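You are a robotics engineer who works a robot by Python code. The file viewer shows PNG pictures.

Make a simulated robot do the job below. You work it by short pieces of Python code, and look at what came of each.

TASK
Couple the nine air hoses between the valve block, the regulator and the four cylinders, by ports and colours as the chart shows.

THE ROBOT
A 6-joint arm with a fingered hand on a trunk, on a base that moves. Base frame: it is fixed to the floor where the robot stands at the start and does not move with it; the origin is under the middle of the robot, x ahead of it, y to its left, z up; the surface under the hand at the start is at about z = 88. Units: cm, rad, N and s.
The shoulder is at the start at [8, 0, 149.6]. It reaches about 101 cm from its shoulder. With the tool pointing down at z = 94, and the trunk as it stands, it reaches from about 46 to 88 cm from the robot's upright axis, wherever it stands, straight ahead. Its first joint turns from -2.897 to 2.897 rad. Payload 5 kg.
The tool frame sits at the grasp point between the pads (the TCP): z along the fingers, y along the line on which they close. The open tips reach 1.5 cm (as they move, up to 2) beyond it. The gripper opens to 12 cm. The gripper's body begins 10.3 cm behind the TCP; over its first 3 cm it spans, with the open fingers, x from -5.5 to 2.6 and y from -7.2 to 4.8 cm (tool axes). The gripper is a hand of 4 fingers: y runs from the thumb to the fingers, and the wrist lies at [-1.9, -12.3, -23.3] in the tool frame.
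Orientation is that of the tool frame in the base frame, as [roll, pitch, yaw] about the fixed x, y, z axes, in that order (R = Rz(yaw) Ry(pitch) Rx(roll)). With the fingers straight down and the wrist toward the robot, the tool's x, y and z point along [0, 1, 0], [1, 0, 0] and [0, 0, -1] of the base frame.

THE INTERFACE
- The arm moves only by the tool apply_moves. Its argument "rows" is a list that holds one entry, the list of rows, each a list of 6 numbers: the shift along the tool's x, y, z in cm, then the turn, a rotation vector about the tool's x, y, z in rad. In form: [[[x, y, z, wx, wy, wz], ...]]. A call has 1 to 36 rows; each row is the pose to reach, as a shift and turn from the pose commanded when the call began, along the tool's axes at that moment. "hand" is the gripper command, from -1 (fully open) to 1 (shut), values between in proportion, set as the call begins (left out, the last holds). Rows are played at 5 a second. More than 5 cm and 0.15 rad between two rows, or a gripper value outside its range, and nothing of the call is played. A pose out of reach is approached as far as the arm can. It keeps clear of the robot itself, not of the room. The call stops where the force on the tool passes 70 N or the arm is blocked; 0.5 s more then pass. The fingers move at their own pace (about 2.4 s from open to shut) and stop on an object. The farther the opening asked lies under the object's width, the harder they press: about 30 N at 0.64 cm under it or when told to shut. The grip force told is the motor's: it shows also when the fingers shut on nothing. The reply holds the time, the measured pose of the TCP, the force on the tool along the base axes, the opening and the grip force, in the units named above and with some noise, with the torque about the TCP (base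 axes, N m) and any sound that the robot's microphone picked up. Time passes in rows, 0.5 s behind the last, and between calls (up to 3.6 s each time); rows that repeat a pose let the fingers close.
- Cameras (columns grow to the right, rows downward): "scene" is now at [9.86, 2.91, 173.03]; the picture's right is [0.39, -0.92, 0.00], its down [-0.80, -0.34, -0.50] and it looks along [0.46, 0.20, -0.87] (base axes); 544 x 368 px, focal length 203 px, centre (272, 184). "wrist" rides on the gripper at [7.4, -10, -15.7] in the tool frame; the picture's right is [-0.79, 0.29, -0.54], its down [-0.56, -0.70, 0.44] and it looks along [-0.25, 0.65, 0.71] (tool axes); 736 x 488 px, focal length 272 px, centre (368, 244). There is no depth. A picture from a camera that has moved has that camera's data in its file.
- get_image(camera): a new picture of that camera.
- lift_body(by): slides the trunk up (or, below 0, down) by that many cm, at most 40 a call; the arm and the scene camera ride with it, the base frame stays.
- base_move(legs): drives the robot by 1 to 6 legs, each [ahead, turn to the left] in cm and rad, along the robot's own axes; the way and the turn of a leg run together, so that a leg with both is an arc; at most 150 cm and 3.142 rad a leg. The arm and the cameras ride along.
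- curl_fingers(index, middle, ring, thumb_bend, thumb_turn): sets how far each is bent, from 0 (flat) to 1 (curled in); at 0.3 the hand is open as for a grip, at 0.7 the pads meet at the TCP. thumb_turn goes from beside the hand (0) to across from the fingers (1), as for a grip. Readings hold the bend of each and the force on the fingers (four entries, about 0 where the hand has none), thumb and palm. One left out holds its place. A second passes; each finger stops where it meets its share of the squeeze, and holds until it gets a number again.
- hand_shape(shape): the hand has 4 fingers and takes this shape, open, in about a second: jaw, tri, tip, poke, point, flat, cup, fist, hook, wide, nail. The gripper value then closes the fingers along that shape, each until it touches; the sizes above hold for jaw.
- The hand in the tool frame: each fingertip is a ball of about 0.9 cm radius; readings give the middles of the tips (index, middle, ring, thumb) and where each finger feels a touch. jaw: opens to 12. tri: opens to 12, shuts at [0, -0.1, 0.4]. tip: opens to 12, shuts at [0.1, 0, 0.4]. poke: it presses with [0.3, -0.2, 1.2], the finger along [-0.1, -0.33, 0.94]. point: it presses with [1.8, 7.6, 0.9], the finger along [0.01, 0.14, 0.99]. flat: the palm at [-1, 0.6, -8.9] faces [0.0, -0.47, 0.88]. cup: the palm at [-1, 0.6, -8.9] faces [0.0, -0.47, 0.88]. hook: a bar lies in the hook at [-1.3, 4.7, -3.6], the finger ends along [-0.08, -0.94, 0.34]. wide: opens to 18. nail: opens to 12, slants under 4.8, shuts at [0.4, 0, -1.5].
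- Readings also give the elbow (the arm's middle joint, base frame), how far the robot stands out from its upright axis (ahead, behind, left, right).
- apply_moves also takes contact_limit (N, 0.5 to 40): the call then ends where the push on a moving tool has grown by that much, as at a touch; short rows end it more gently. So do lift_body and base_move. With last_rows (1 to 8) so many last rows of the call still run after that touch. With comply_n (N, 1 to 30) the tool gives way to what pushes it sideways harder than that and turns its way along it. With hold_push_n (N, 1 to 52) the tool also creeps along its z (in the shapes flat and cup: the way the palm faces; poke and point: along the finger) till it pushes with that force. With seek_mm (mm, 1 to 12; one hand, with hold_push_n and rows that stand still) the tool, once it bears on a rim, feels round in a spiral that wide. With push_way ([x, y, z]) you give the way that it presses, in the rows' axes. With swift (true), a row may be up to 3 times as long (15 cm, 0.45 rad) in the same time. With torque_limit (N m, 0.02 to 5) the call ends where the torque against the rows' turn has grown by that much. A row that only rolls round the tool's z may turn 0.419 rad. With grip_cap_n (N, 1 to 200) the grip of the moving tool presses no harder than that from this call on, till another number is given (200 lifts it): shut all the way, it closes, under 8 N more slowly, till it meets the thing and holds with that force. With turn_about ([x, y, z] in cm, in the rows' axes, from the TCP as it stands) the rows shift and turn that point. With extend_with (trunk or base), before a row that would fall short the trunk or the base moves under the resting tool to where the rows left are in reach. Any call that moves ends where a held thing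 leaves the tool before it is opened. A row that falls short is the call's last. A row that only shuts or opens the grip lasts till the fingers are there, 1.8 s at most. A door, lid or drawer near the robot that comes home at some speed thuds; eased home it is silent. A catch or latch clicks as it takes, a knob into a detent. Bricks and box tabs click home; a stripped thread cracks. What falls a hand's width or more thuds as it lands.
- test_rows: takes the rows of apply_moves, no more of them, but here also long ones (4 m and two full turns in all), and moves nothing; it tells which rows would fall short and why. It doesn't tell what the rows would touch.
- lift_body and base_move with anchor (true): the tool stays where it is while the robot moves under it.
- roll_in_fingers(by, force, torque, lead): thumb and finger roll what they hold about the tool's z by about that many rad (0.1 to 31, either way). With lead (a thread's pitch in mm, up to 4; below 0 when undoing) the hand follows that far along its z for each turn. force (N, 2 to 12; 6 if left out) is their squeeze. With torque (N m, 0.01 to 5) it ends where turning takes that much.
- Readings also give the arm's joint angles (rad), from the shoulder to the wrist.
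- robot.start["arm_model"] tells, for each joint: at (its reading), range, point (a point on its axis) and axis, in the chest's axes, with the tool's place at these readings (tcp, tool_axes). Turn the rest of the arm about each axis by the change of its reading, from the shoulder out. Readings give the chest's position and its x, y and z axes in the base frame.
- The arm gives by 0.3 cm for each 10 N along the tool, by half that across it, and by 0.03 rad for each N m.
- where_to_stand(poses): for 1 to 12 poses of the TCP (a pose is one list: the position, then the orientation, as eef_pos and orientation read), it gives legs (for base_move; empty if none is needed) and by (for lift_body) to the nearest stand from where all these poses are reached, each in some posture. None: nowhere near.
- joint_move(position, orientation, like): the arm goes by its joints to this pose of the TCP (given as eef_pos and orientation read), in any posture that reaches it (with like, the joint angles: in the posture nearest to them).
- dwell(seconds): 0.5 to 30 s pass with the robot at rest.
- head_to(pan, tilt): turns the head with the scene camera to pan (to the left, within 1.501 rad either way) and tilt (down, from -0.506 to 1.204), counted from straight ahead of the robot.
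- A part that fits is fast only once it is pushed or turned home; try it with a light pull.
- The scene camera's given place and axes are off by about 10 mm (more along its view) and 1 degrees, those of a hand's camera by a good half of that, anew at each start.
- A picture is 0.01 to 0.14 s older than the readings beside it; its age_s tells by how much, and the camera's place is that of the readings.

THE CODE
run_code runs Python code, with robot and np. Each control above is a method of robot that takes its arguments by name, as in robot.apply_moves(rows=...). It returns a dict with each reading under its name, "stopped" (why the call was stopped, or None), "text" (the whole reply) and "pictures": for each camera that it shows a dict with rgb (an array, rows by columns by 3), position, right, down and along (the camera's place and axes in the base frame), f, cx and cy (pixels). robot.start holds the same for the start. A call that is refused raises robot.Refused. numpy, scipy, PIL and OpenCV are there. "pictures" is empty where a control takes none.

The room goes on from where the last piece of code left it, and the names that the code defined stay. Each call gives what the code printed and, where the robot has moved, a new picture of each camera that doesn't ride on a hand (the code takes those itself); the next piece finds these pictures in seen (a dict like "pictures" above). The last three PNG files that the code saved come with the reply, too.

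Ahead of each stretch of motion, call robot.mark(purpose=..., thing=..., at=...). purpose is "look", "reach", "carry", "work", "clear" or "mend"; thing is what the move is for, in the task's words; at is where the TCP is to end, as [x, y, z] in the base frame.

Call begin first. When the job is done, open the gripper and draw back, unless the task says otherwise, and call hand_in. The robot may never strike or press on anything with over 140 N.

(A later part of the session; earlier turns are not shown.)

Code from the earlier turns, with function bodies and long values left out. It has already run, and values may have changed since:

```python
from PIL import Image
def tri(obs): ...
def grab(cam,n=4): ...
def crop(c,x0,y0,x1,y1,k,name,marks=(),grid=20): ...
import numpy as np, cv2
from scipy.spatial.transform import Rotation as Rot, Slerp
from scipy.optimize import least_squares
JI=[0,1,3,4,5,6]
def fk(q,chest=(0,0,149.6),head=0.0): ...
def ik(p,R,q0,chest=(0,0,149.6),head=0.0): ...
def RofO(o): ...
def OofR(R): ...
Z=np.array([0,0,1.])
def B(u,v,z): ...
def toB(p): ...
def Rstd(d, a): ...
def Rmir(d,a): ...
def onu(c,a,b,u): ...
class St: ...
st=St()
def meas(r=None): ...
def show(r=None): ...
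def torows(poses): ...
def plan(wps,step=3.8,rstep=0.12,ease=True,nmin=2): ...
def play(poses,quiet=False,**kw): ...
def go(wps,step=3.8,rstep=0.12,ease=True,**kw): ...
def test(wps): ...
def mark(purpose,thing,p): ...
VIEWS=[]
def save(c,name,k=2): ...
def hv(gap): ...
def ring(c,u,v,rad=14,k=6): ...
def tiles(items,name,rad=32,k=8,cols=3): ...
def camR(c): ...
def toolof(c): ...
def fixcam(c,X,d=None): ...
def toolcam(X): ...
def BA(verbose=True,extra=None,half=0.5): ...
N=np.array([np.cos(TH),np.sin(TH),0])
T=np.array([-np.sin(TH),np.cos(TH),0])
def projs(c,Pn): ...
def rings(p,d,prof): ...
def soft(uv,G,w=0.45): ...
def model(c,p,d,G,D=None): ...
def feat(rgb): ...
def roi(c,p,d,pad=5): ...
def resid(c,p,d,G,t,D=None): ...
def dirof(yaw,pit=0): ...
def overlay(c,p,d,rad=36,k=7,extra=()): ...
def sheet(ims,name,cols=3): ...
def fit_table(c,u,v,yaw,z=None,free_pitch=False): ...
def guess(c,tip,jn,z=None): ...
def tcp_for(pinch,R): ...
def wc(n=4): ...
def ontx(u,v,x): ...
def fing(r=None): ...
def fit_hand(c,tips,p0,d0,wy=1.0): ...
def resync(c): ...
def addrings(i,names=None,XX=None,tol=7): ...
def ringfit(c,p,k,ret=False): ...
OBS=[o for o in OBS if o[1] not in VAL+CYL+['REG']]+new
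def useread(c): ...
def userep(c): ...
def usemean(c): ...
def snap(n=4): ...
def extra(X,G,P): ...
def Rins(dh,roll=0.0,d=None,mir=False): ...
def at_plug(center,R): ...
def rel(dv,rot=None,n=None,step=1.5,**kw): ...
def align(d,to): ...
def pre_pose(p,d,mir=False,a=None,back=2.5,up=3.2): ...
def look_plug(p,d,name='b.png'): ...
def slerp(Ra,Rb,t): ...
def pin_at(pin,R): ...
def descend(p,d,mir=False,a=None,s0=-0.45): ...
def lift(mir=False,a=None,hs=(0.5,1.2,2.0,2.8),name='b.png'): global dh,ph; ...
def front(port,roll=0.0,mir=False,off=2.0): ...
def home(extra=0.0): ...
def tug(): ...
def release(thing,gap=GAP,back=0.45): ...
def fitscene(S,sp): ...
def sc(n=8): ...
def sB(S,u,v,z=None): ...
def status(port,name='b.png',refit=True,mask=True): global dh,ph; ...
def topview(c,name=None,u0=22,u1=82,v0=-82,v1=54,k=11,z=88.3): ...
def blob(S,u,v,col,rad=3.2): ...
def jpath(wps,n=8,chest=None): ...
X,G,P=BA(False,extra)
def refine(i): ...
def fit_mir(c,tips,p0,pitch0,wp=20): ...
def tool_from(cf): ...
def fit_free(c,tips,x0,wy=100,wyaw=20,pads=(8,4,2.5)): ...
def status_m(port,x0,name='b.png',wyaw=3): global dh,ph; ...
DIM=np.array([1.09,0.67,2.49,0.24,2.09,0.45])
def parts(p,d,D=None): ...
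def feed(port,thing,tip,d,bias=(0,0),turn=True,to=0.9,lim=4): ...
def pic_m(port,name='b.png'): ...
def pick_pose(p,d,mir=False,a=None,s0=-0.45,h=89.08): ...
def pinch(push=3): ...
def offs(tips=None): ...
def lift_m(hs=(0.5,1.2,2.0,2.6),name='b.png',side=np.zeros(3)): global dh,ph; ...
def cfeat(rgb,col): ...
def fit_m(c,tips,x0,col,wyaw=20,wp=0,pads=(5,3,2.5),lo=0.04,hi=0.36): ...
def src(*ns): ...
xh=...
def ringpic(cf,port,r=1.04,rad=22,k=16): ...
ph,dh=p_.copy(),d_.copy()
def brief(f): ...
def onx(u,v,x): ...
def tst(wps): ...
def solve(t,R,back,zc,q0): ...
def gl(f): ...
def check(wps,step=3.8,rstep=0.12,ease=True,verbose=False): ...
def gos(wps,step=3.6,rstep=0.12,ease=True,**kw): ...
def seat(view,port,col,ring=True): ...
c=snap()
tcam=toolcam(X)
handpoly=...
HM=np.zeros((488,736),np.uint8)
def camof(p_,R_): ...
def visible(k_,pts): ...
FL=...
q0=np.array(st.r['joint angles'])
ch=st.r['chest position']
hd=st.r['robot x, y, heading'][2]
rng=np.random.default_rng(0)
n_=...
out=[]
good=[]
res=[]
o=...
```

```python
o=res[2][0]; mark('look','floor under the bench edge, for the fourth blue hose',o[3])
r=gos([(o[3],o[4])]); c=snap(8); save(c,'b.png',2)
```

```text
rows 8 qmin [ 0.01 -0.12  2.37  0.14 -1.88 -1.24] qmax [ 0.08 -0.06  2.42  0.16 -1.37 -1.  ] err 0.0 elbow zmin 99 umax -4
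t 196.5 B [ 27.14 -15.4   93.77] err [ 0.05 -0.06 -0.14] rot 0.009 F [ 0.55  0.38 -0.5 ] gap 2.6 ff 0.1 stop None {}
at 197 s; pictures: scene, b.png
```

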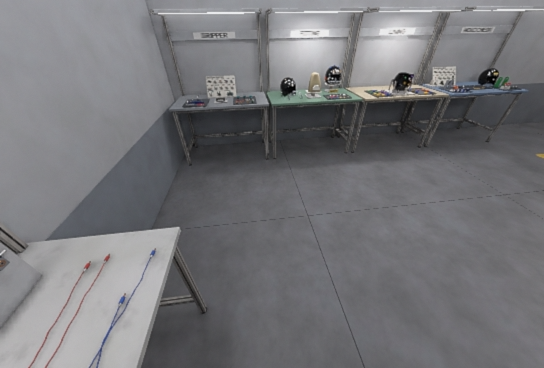

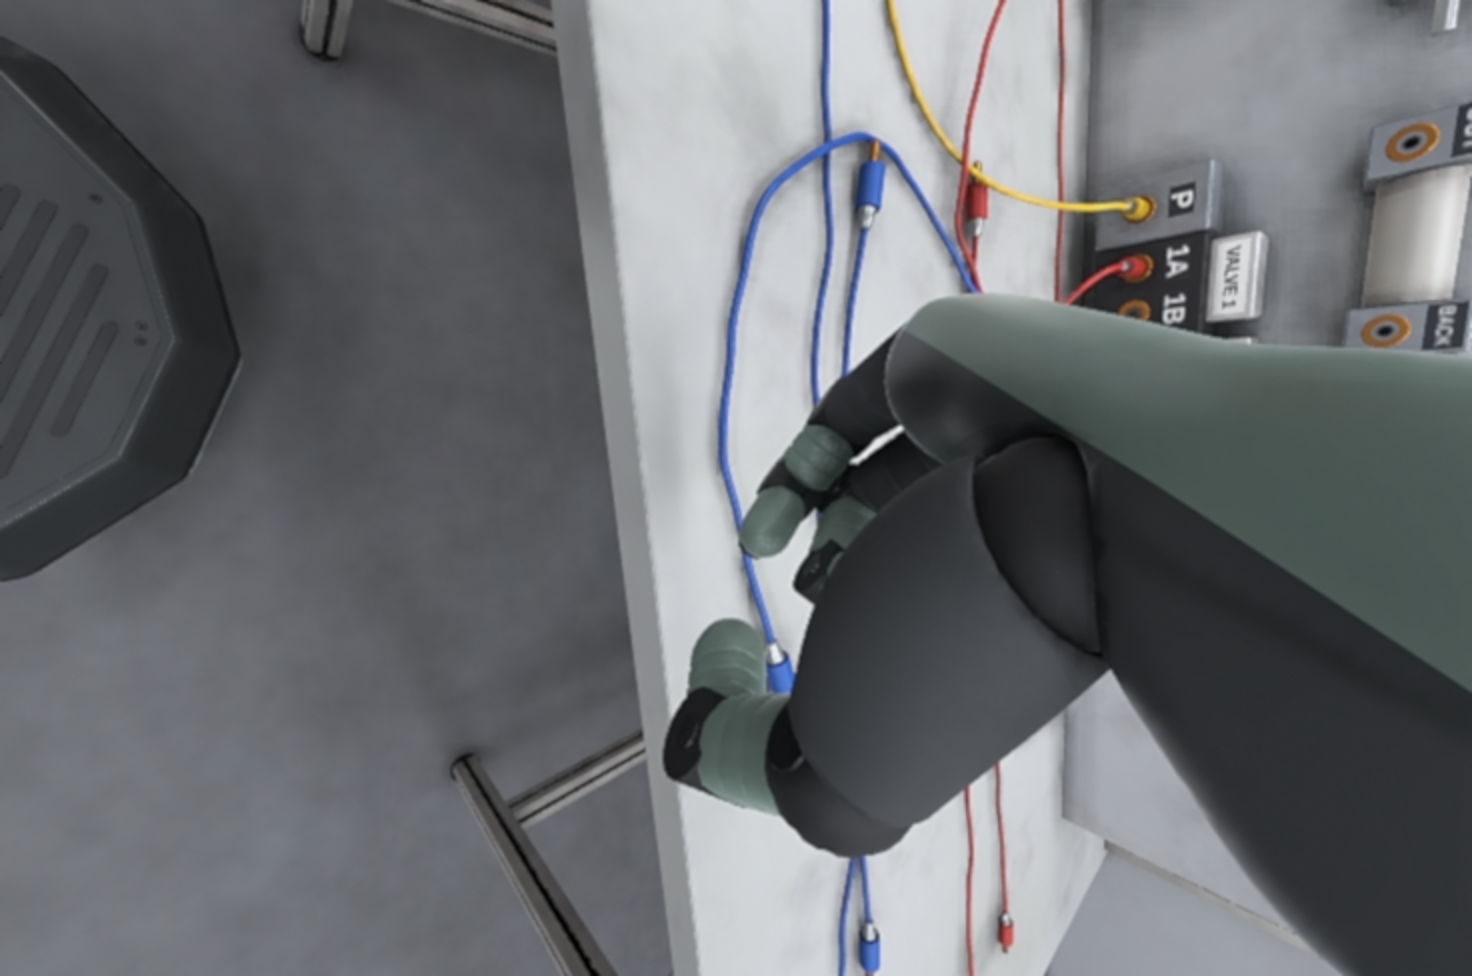

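```python
cw=fixcam(VIEWS[-2],X); p,d,xx,co=fit_table(cw,34,-23.1,-1.33); print(xx,co)
mark('reach','free end of the 2B hose',pick_pose(p,d,True)[0])
r=robot.head_to(pan=0.403,tilt=1.047)
pp,Rp=pre_pose(p,d,True); r=gos([(pp,Rp)])
c,p,d=look_plug(p,d); save(c,'a.png',2)
```

```text
[ 34.08 -22.96  -1.35  -0.  ] 4.689029660077718
rows 8 qmin [ 0.01 -0.23  2.22  0.12 -1.84 -1.23] qmax [ 0.06 -0.07  2.37  0.15 -1.03 -1.  ] err 0.0 elbow zmin 99 umax -5
t 200.5 B [ 33.9  -21.17  91.27] err [-0.03  0.1  -0.07] rot 0.007 F [0.73 0.29 0.6 ] gap 2.6 ff 0.1 stop None {}
plug [ 34.21 -23.04  -1.33   0.  ] cost 7.2 moved [ 0.13 -0.08  0.  ]
at 200 s; pictures: scene, b.png, a.png
```

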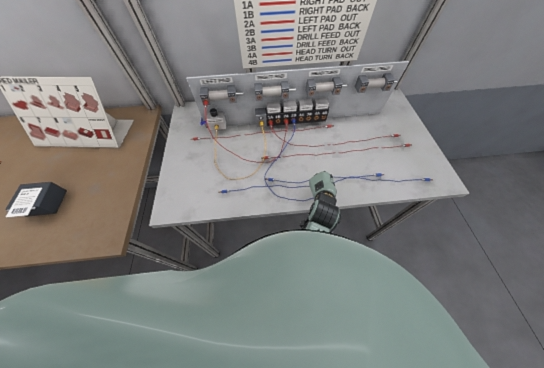

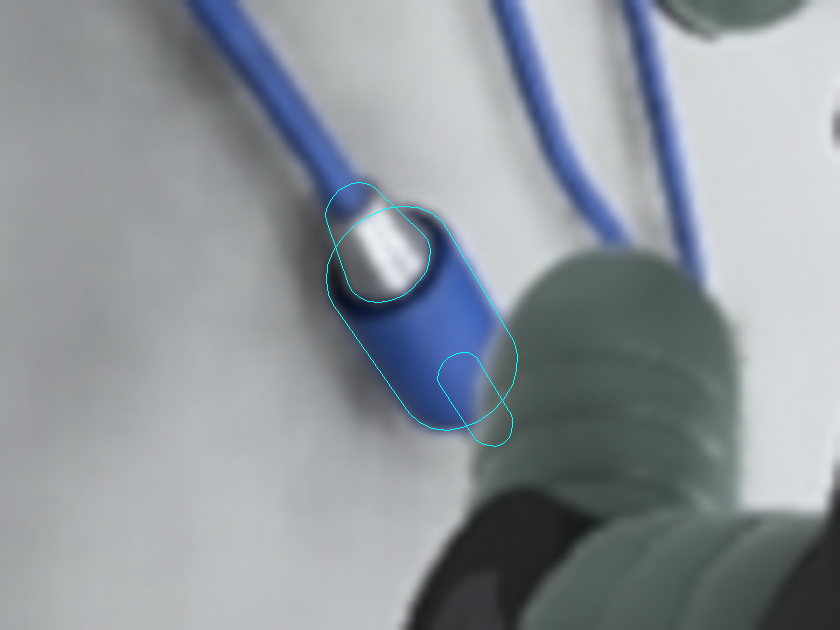

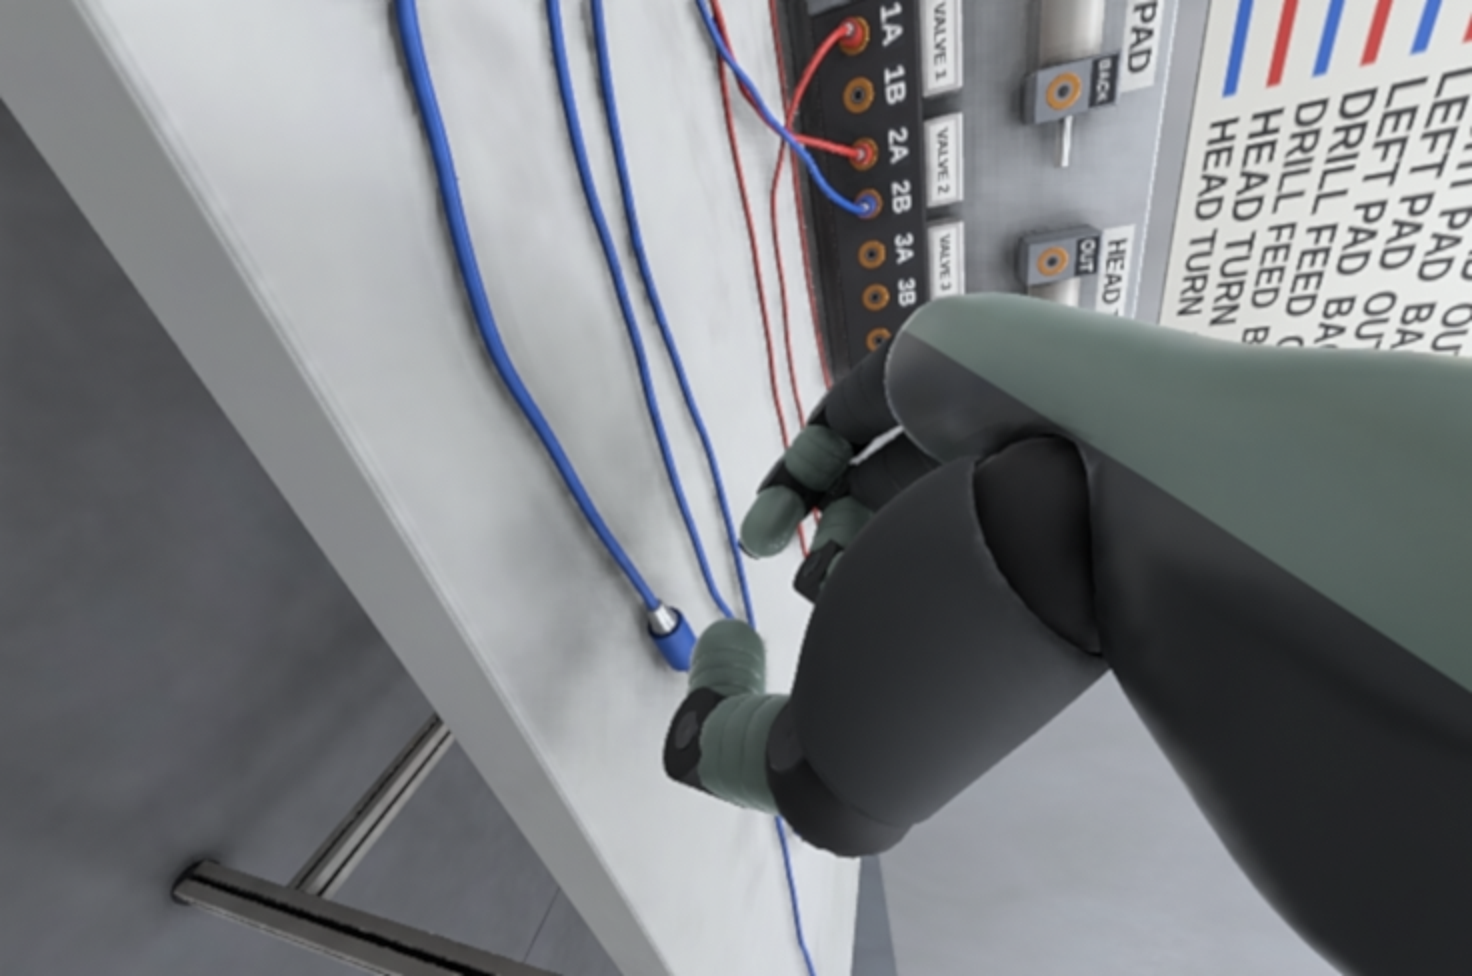

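```python
r=descend(p,d,True,s0=-0.25); r=pinch(3)
def lift_b(col,hs=(0.5,1.2,2.0,2.6),wyaw=60,name='b.png'):
    global ph,dh,xh
    r=play([(st.p+h*Z,st.R) for h in hs],hand=1,grip_cap_n=14); fing()
    c=snap(6); ph,dh,xh,co,k_=fit_m(c,r['fingertips'],np.array([0.2,-0.22,-0.8,2.5,-0.04]),col,wyaw=wyaw,pads=(7,4,2.5)); print('hand',xh,round(co,1)); offs()
    overlay(k_,ph,dh,rad=40,k=12).save(name); return c
c=lift_b('b')
```

```text
t 201.7 B [ 34.77 -24.06  88.15] err [ 0.1  -0.08  0.09] rot 0.009 F [-1.24 -0.81  0.9 ] gap 2.61 ff 0.1 stop None {}
['bend: [0.71, 0.93, 0.95, 0.48, 1.0]', 'finger forces: [0.1, 0.0, 0.1, 0.1, 2.2, 0.0]', 'fingertips: [[0.44, 2.21, -1.53], [-1.02, -0.48, -5.61], [-3.25, -0.73, -6.67], [0.22, -2.33, -1.76]]', 'touch: [-, -, -, [0.86, -1.68, -0.69]]']
pinch vs plug: along -0.15 left 0.09 z 89.09
t 203.9 B [ 34.83 -24.06  88.13] err [0. 0. 0.] rot 0.000 F [1.23 0.58 3.9 ] gap 0.74 ff 5.2 stop None {}
['bend: [0.74, 0.99, 1.0, 0.48, 1.0]', 'finger forces: [6.6, 0.1, 0.1, 0.1, 6.0, 0.0]', 'fingertips: [[0.52, 1.15, -1.42], [-1.1, -0.31, -6.69], [-3.33, -0.66, -7.53], [0.23, -1.72, -1.8]]', 'touch: [[0.54, 0.43, -0.96], -, -, [0.35, -0.98, -1.18]]']
tips z [89.01, 89.24]
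t 205.0 B [ 34.81 -24.04  90.45] err [-0.02  0.02 -0.28] rot 0.005 F [-0.07 -0.76 -0.8 ] gap 0.65 ff 6.3 stop None {}
['bend: [0.74, 1.0, 1.0, 0.48, 1.0]', 'finger forces: [5.7, 0.0, 0.0, 0.0, 5.5, 0.0]', 'fingertips: [[0.52, 1.15, -1.42], [-1.11, -0.16, -6.88], [-3.3, -0.57, -7.79], [0.28, -1.71, -1.69]]', 'touch: [[0.2, 0.4, -1.14], -, -, [0.05, -0.83, -0.97]]']
hand [ 0.54 -0.23 -1.03  2.54 -0.04] 11.8
plug ahead of pads 0.18 below 0.51
at 205 s; pictures: scene, b.png
```

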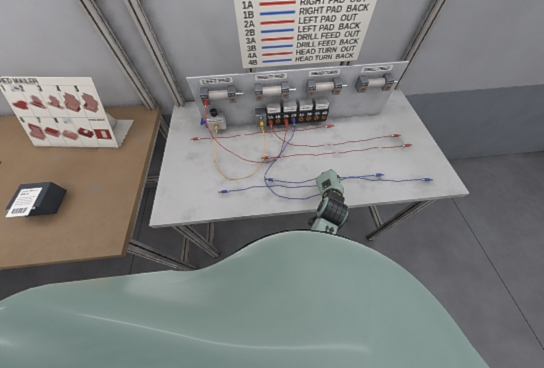

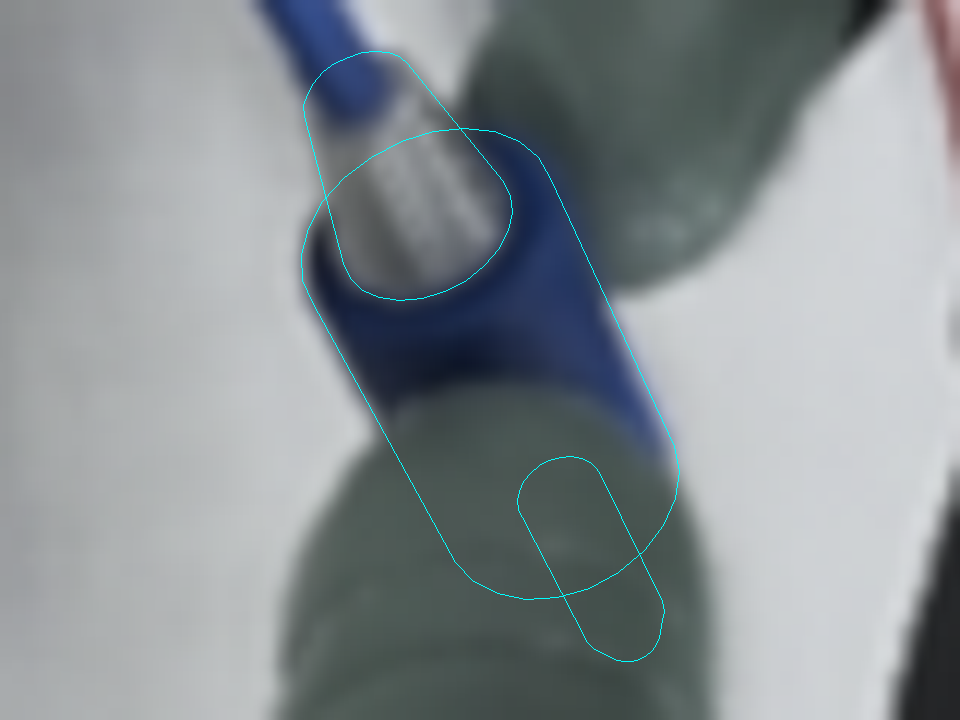

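```python
st.p,st.R=meas(); R0=st.R
pf,Rf=front('LPb',roll=0.1,mir=True,off=2.6)
wps=[at_plug(B(38,-20,99),slerp(R0,Rf,0.2)),at_plug(B(48,-8,108),slerp(R0,Rf,0.6)),at_plug(B(58,9,110),slerp(R0,Rf,0.95)),(pf-3*N+0.5*Z,Rf),(pf,Rf)]
mark('carry','2B hose to LEFT PAD BACK',pf)
r=gos(wps); fing()
def status_b(port,col,wyaw=60,name='b.png',big=None):
    global ph,dh,xh
    c=snap(8); i=len(VIEWS)-1; o=addrings(i); print(o); cf=refine(i) if o else fixcam(c,X); tp,tR=tool_from(cf)
    x0=xh.copy(); x0[4]=-0.04
    ph,dh,xh,co,k_=fit_m(c,st.r['fingertips'],x0,col,wyaw=wyaw); tip=tp+tR@(ph+dh*DIM[2])
    print('hand',xh,round(co,1),'tip-port',toB(tip-P[port]),'dir',toB(tR@dh))
    overlay(cf,tp+tR@ph,tR@dh,rad=55,k=9,extra=list(rings(P[port],N,[(0,1.04)]))).save(name)
    if big: save(c,big,2)
    return c,tip,tR@dh
c,tip,dd=status_b('LPb','b',big='a.png')
```

```text
rows 19 qmin [-0.45 -0.16  1.27  0.23 -1.72 -1.68] qmax [ 0.14  0.78  2.26  0.79 -1.07 -1.11] err 0.0 elbow zmin 99 umax 26
t 209.3 B [ 68.58  14.7  106.81] err [-0.34  0.36  0.04] rot 0.006 F [-0.56 -0.61  0.2 ] gap 0.61 ff 6.4 stop None {}
['bend: [0.75, 1.0, 1.0, 0.48, 1.0]', 'finger forces: [8.8, 0.1, 0.0, 0.1, 9.1, 0.0]', 'fingertips: [[0.61, 1.08, -1.4], [-1.11, -0.16, -6.88], [-3.3, -0.57, -7.79], [0.28, -1.71, -1.69]]', 'touch: [[0.32, 0.44, -0.89], -, -, [0.15, -0.93, -0.81]]']
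[]
hand [ 0.65 -0.27 -1.07  2.56 -0.04] 6.4 tip-port [-2.89  0.43  0.1 ] dir [1.   0.01 0.02]
at 210 s; pictures: scene, b.png, a.png
```

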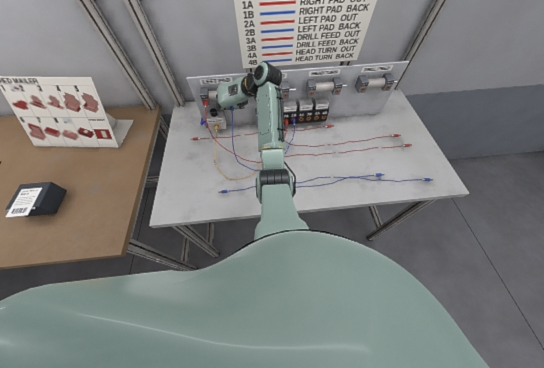

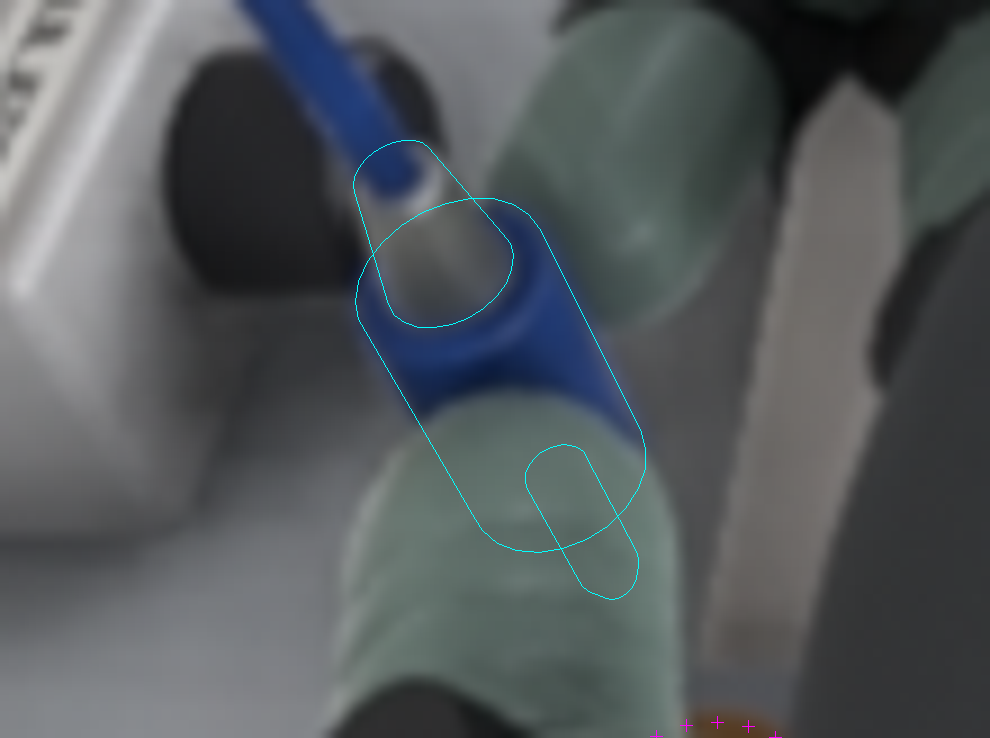

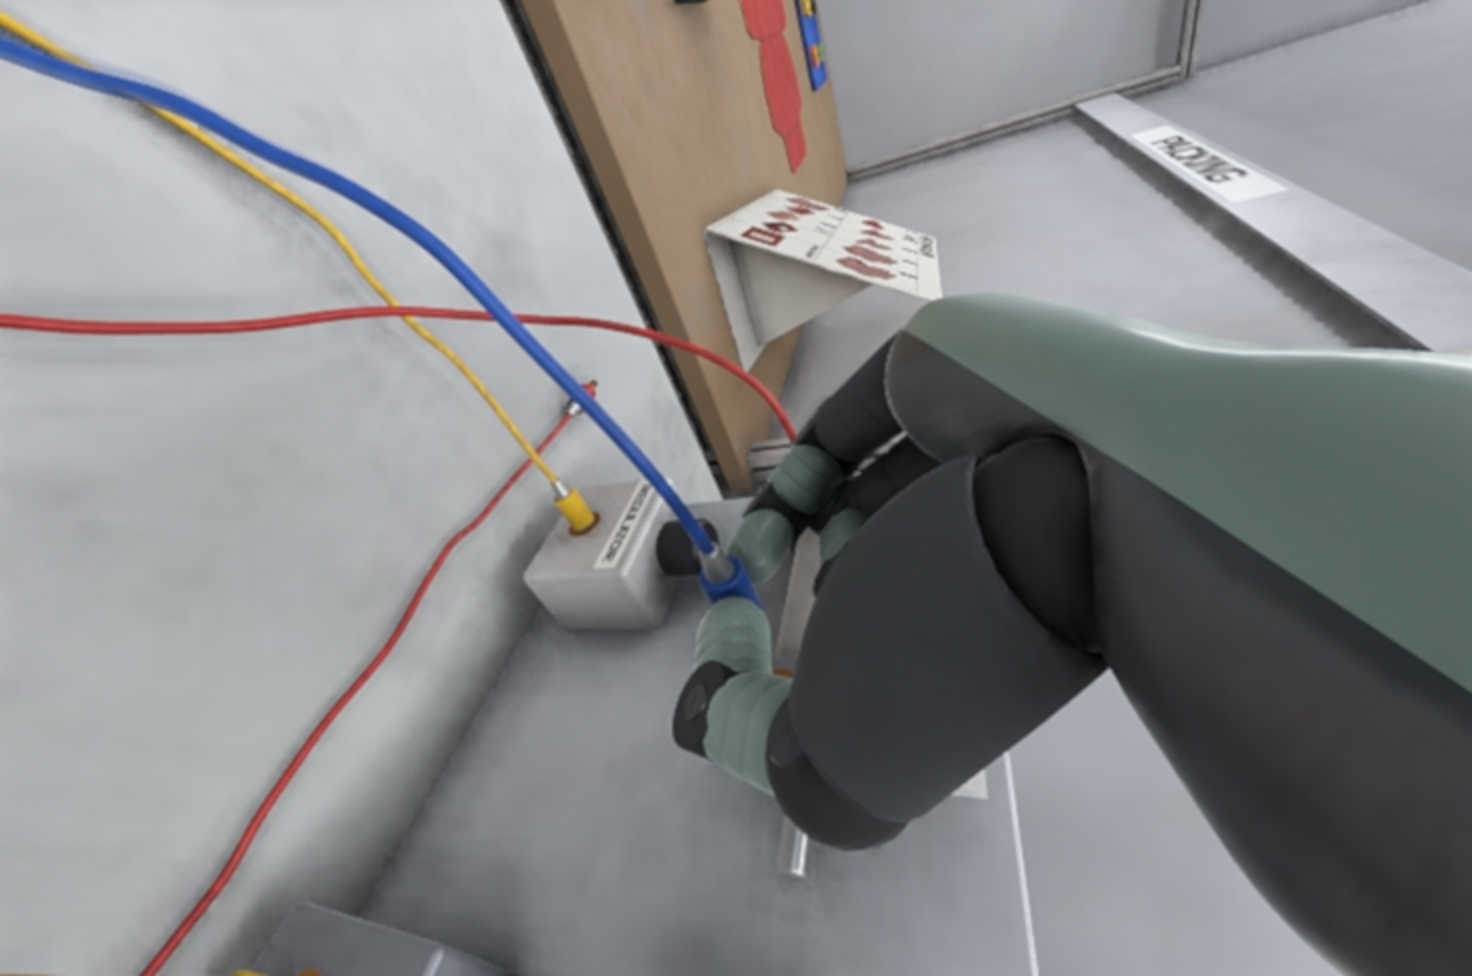

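```python
for i in range(len(VIEWS)-6,len(VIEWS)):
    v_=VIEWS[i]; o=addrings(i); print(i,toB(toolof(v_)[0]).round(0),o if o else [(o_[1]) for o_ in OBS if o_[0]==i])
    if [o_ for o_ in OBS if o_[0]==i]: refine(i)
cf=fixcam(c,X)
a_,b_=ringpic(cf,'LPb'),ringpic(cf,'REG'); W=Image.new('RGB',(a_.size[0]*2,a_.size[1])); W.paste(a_,(0,0)); W.paste(b_,(a_.size[0],0)); W.save('a.png')
```

```text
71 [ 72. -13.  92.] []
72 [ 34. -22. 100.] [('1B', [0.37, 0.24]), ('3A', [0.3, 0.12]), ('3B', [0.33, 0.12]), ('RPb', [0.44, 0.17]), ('HTo', [0.48, 0.04])]
dpose [-0.    0.01 -0.02] [0.0003, -0.0009, -0.0001]
73 [ 27. -15.  94.] [('RPo', [0.93, -1.21]), ('RPb', [0.91, -0.97])]
dpose [ 0.   -0.03 -0.02] [-0.0009, -0.001, 0.001]
74 [ 34. -21.  91.] [('1B', [0.77, -0.42]), ('3A', [0.88, -0.41]), ('3B', [0.99, -0.37]), ('RPb', [1.05, -0.78]), ('HTo', [1.25, -0.67])]
dpose [-0.01 -0.01 -0.04] [-0.0004, -0.0025, 0.0009]
75 [ 35. -24.  91.] [('1B', [-0.7, 0.08]), ('3A', [-0.53, -0.18]), ('3B', [-0.43, -0.16]), ('4A', [-0.39, -0.24]), ('RPb', [-0.92, -0.13]), ('HTo', [-0.57, -0.35])]
dpose [-0.03 -0.01  0.03] [0.0001, 0.0004, 0.0016]
76 [ 69.  15. 107.] []
at 210 s; pictures: a.png
```

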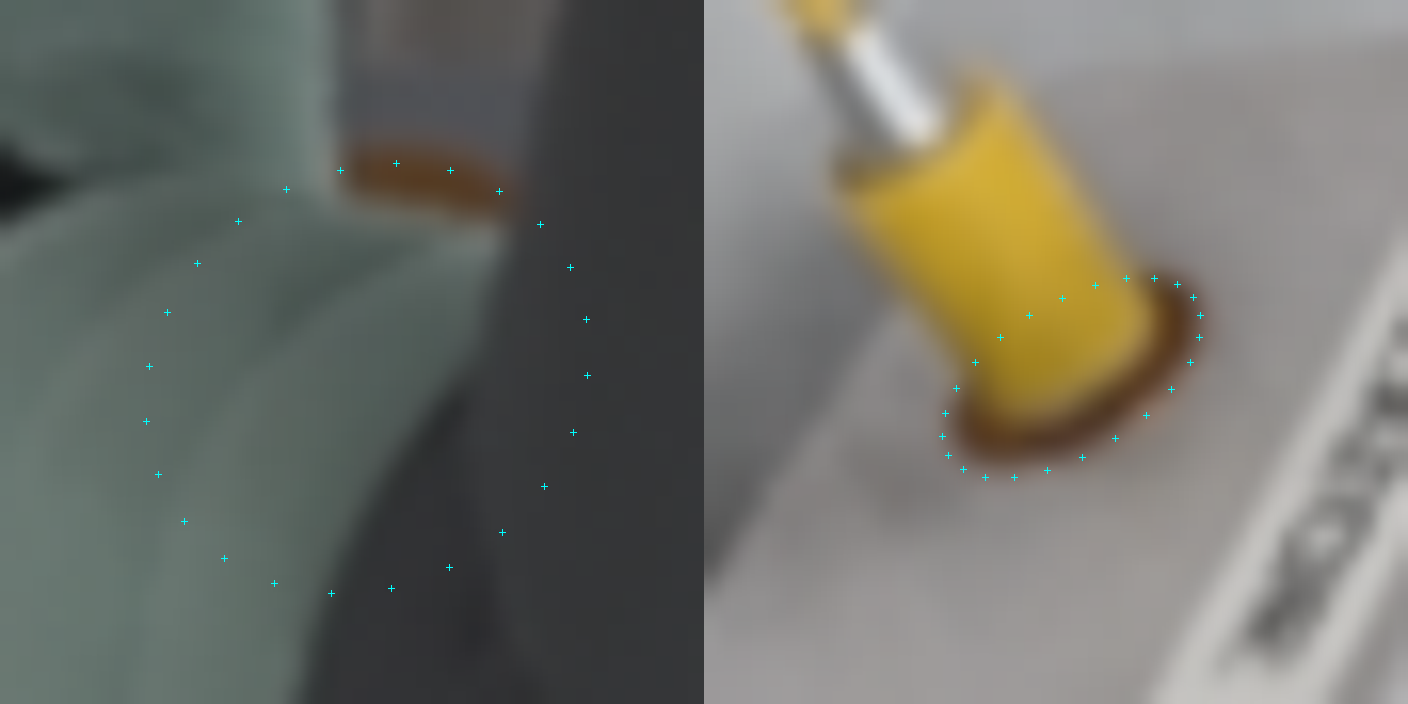

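```python
dep=feed('LPb','2B hose into LEFT PAD BACK',tip,dd,bias=(0.06,0.02)); fing()
c,tip,dd=status_b('LPb','b')
```

```text
t 212.3 B [ 72.41  14.13 106.99] err [ 0.05 -0.2   0.23] rot 0.006 F [-3.12  0.34  1.8 ] gap 0.49 ff 14.1 stop None {}
depth 0.95
['bend: [0.75, 1.0, 1.0, 0.48, 1.0]', 'finger forces: [9.8, 0.0, 0.0, 0.0, 9.0, 0.0]', 'fingertips: [[0.49, 1.02, -1.38], [-1.04, -0.21, -6.98], [-3.3, -0.57, -7.79], [0.41, -1.36, -1.68]]', 'touch: [[0.48, 0.36, -0.53], -, -, [0.77, -0.85, -0.77]]']
[]
hand [ 1.36 -0.12 -0.56  2.84 -0.04] 7.1 tip-port [0.54 0.04 0.17] dir [ 0.96 -0.03  0.28]
at 212 s; pictures: scene, b.png
```

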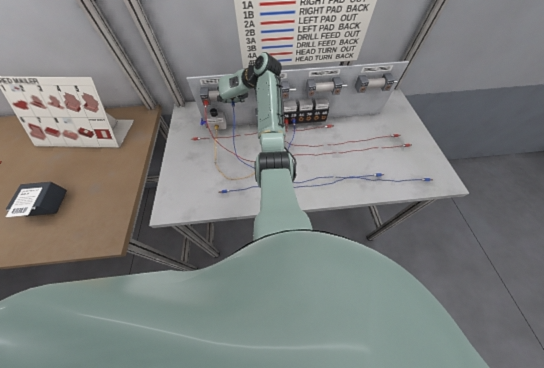

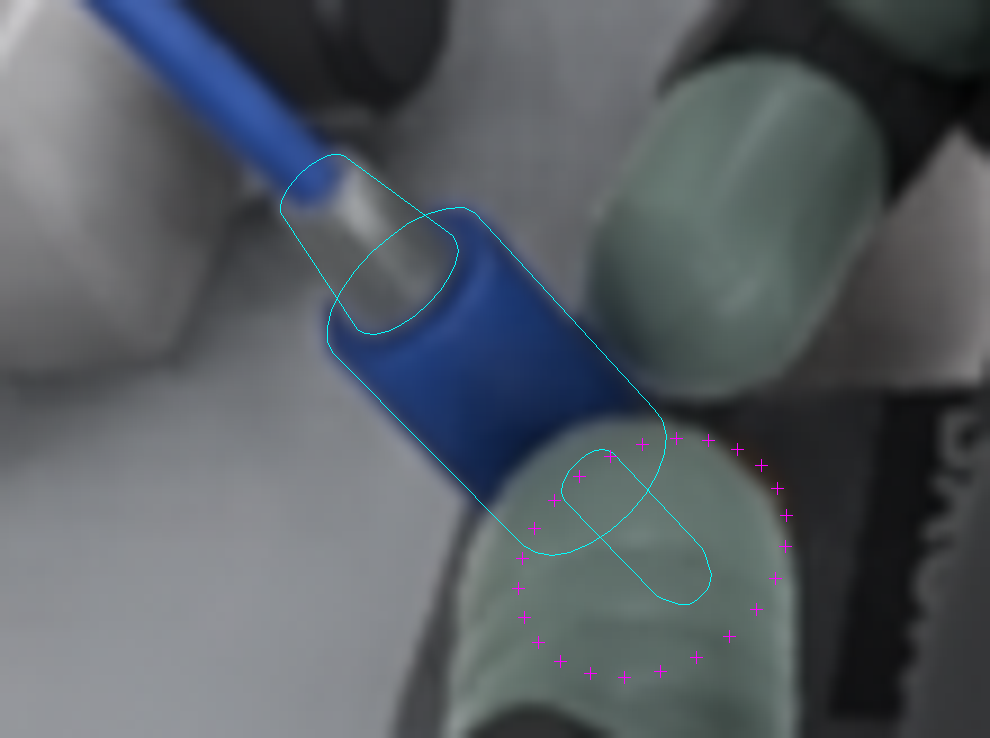

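```python
tp,tR=toolof(c); C_=tp+tR@ph; PADS=np.array([0.42,-0.17,-1.56])
G_=C_-0.6*dd+0.12*Z; dlt=G_-(tp+tR@PADS); print(toB(dlt))
st.p,st.R=meas(); p0=st.p.copy()
mark('mend','2B hose plug in LEFT PAD BACK',p0+dlt)
r=play([(p0,st.R)]*2+[(p0+(dlt@N)*0.6*N,st.R),(p0+(dlt@N)*N+0.5*(dlt@Z)*Z,st.R),(p0+dlt,st.R)],hand=hv(2.2)); fing()
c=snap(8); cf=fixcam(c,X); tp,tR=toolof(c)
def seatfit(c,port,col,x0=(0.5,0,0.25,0,0),w=(3,3,8,8)):
    """plug in a port: depth, yaw, pitch, small offsets; the thumb is masked"""
    cf=fixcam(c,X); F=np.clip((cfeat(c['rgb'],col)-0.04)/0.32,0,1); a=c['rgb'].astype(float)
    occ=cv2.dilate(((a[...,1]>a[...,0]+3)&(a[...,1]>=a[...,2]-1)).astype(np.uint8),np.ones((4,4),np.uint8))>0
    def pd(x):
        d=N+x[1]*T+x[2]*Z; d/=np.linalg.norm(d); return P[port]+x[3]*T+x[4]*Z+(x[0]-DIM[2])*d,d
    x=np.array(x0,float)
    for pad in (7,4,2.5):
        p,d=pd(x); uv=projs(cf,np.concatenate([parts(p,d)[0],parts(p,d)[2]])); x0_,y0_=np.floor(uv.min(0)-pad).astype(int); x1,y1=np.ceil(uv.max(0)+pad).astype(int)
        xs,ys=np.meshgrid(np.arange(x0_,x1),np.arange(y0_,y1)); G=np.c_[xs.ravel(),ys.ravel()]; m=(soft(uv,G.astype(float),1.0)>1/(1+np.exp(pad)))&~occ[G[:,1],G[:,0]]; G=G[m]; t=F[G[:,1],G[:,0]]; G=G.astype(float)
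        def res(y):
            p,d=pd(y); b,s_,f=model(cf,p,d,G); h=soft(projs(cf,rings(p,d,[(-DIM[4]-0.8,.18),(-DIM[4],.18)])),G)
            return np.r_[1-(1-b)*(1-h)-t,(y[1]-x0[1])*w[0],(y[2]-x0[2])*w[1],y[3]*w[2],y[4]*w[3]]
        s=least_squares(res,x,x_scale=0.05,loss='soft_l1',f_scale=0.3); x=s.x
    p,d=pd(x); print('seat',x,round(s.cost,1)); return p,d,overlay(cf,p,d,rad=55,k=9,extra=list(rings(P[port],N,[(0,1.04)])))
C_,dd,im=seatfit(c,'LPb','b',w=(15,3,20,20)); im.save('b.png'); print('plug vs pads',toB(C_-(tp+tR@PADS)))
```

```text
[-0.81  0.19 -1.39]
t 214.7 B [ 71.61  14.17 105.7 ] err [ 0.01 -0.16  0.1 ] rot 0.004 F [-1.22 -0.36  1.7 ] gap 2.25 ff 0.0 stop None {}
['bend: [0.72, 0.93, 0.95, 0.48, 1.0]', 'finger forces: [0.0, 0.0, 1.9, 0.0, 0.1, 0.1]', 'fingertips: [[0.37, 1.99, -1.45], [-1.05, -0.39, -5.63], [-3.31, -0.82, -6.64], [0.36, -2.16, -1.73]]', 'touch: [-, -, [-3.92, 1.67, -3.41], -]']
seat [ 0.47 -0.    0.2   0.   -0.01] 3.4
plug vs pads [0.48 0.02 0.13]
at 215 s; pictures: scene, b.png
```

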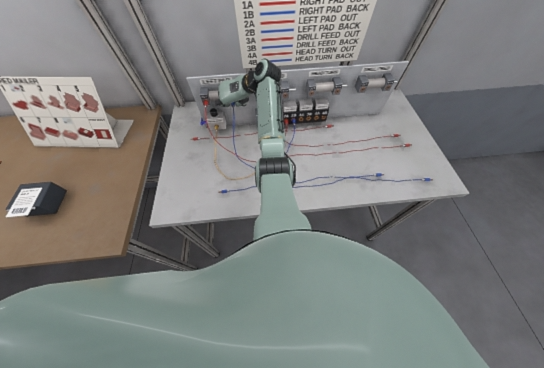

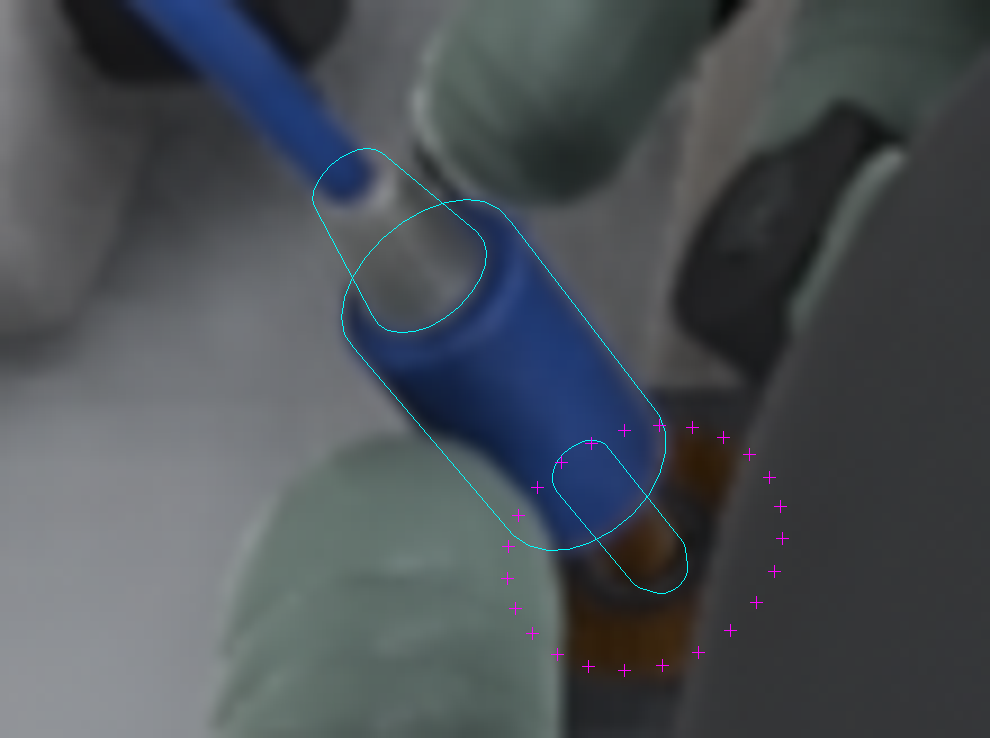

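```python
st.p,st.R=meas(); G0=st.p+st.R@PADS; R0=st.R; R1=Rot.from_rotvec(-T*0.16).as_matrix()@R0
atpad=lambda g,R_:(g-R_@PADS,R_)
mark('work','2B hose into LEFT PAD BACK',atpad(G0+0.5*Z+1.2*N,R1)[0])
r=play([atpad(G0,slerp(R0,R1,0.5)),atpad(G0,R1),atpad(G0,R1),atpad(G0+0.2*Z+0.05*N,R1),atpad(G0+0.42*Z+0.15*N,R1)]+[atpad(G0+0.5*Z+s*N,R1) for s in (0.4,0.7,1.0,1.3,1.6,1.85)],hand=1,grip_cap_n=30); fing()
c=snap(6); C_,dd,im=seatfit(c,'LPb','b',x0=(1.2,0,0,0,0),w=(15,3,20,20)); im.save('b.png')
```

```text
t 217.4 B [ 73.32  14.36 106.08] err [-0.29  0.18 -0.33] rot 0.009 F [-9.36 -0.24 -3.5 ] gap 0.63 ff 29.9 stop None {'heard': 'snap'}
['bend: [0.76, 1.0, 1.0, 0.48, 1.0]', 'finger forces: [29.4, 0.0, 0.0, 0.0, 28.3, 0.0]', 'fingertips: [[0.63, 0.79, -1.5], [-1.1, -0.32, -6.97], [-3.3, -0.59, -7.67], [0.44, -1.57, -1.85]]', 'touch: [[0.54, 0.37, -1.71], -, -, [0.31, -1.06, -1.9]]', 'heard: snap']
seat [ 1.33  0.01 -0.    0.    0.1 ] 4.1
at 217 s; pictures: scene, b.png
```

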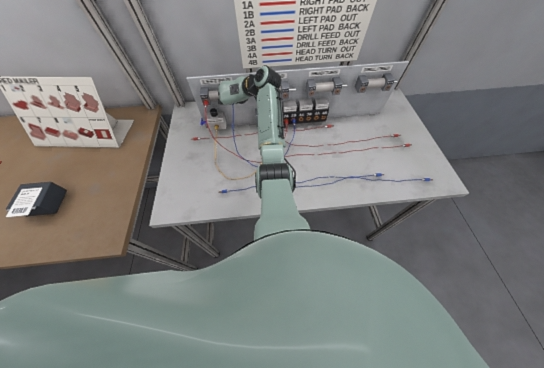

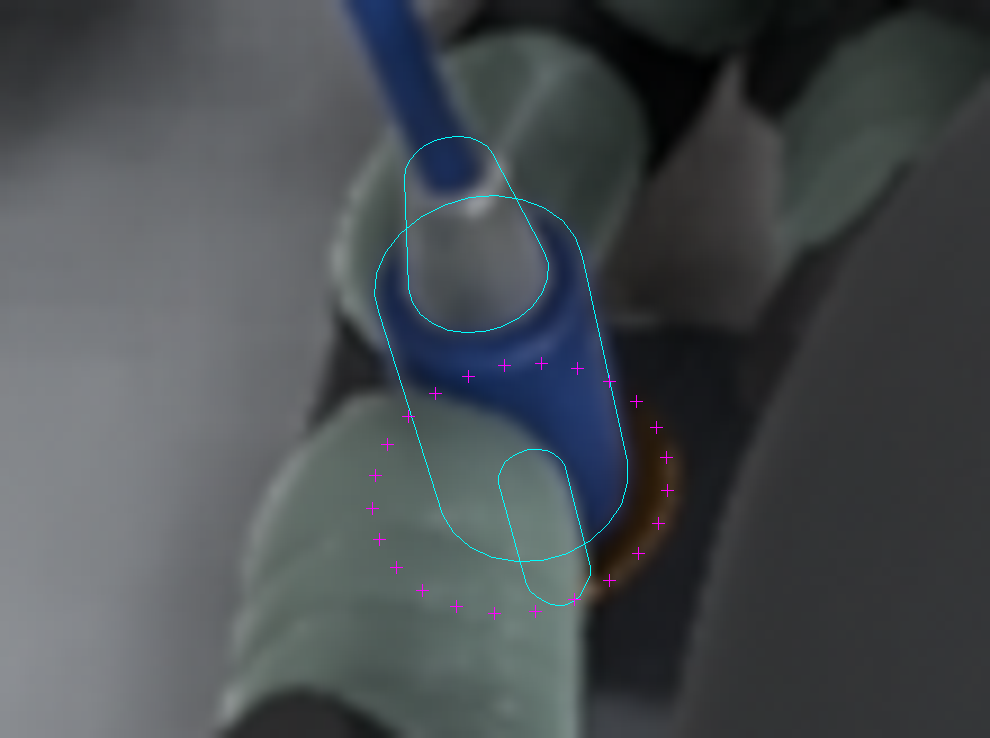

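```python
def tug2(extra=0.55,dz=0.0):
    f=-toB(st.r['wrist_force'])[0]; L=f/17+extra; p0=st.p.copy()
    return play([(p0-L*s*N+dz*s*Z,st.R) for s in (0.35,0.7,0.92,1.0)])
r=tug2(dz=-0.15); fing(); F_=toB(r['wrist_force'])[0]
c=snap(4); C_,dd,im=seatfit(c,'LPb','b',x0=(1.2,0,0,0,0),w=(15,3,20,20)); im.save('b.png')
if F_>4.5:
    r=release('2B hose at LEFT PAD BACK',gap=2.5,back=0.45); fing()
    c=snap(4); C_,dd,im=seatfit(c,'LPb','b',x0=(1.2,0,0,0,0),w=(15,3,20,20)); im.save('a.png')
S=sc(); topview(S,'c.png')
```

```text
t 218.6 B [ 73.02  14.37 106.06] err [ 0.51  0.2  -0.2 ] rot 0.009 F [ 8.11 -1.01 -1.3 ] gap 0.38 ff 29.6 stop None {}
['bend: [0.75, 1.0, 1.0, 0.48, 1.0]', 'finger forces: [23.5, 0.1, 0.0, 0.0, 24.7, 0.0]', 'fingertips: [[0.47, 0.71, -1.39], [-1.1, -0.32, -6.97], [-3.33, -0.52, -7.77], [0.14, -1.63, -1.83]]', 'touch: [[0.39, 0.33, -1.6], -, -, [0.05, -0.86, -1.77]]']
seat [ 1.33  0.02  0.01 -0.    0.06] 3.6
gap 3.11
['bend: [0.71, 0.96, 0.97, 0.48, 1.0]', 'finger forces: [0.1, 0.0, 0.0, 0.1, 0.0, 0.0]', 'fingertips: [[0.37, 2.28, -1.47], [-1.09, -0.46, -6.11], [-3.31, -0.89, -6.87], [0.22, -2.66, -1.64]]']
seat [ 1.52 -0.02  0.02 -0.    0.03] 5.3
at 220 s; pictures: scene, b.png, a.png, c.png
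```

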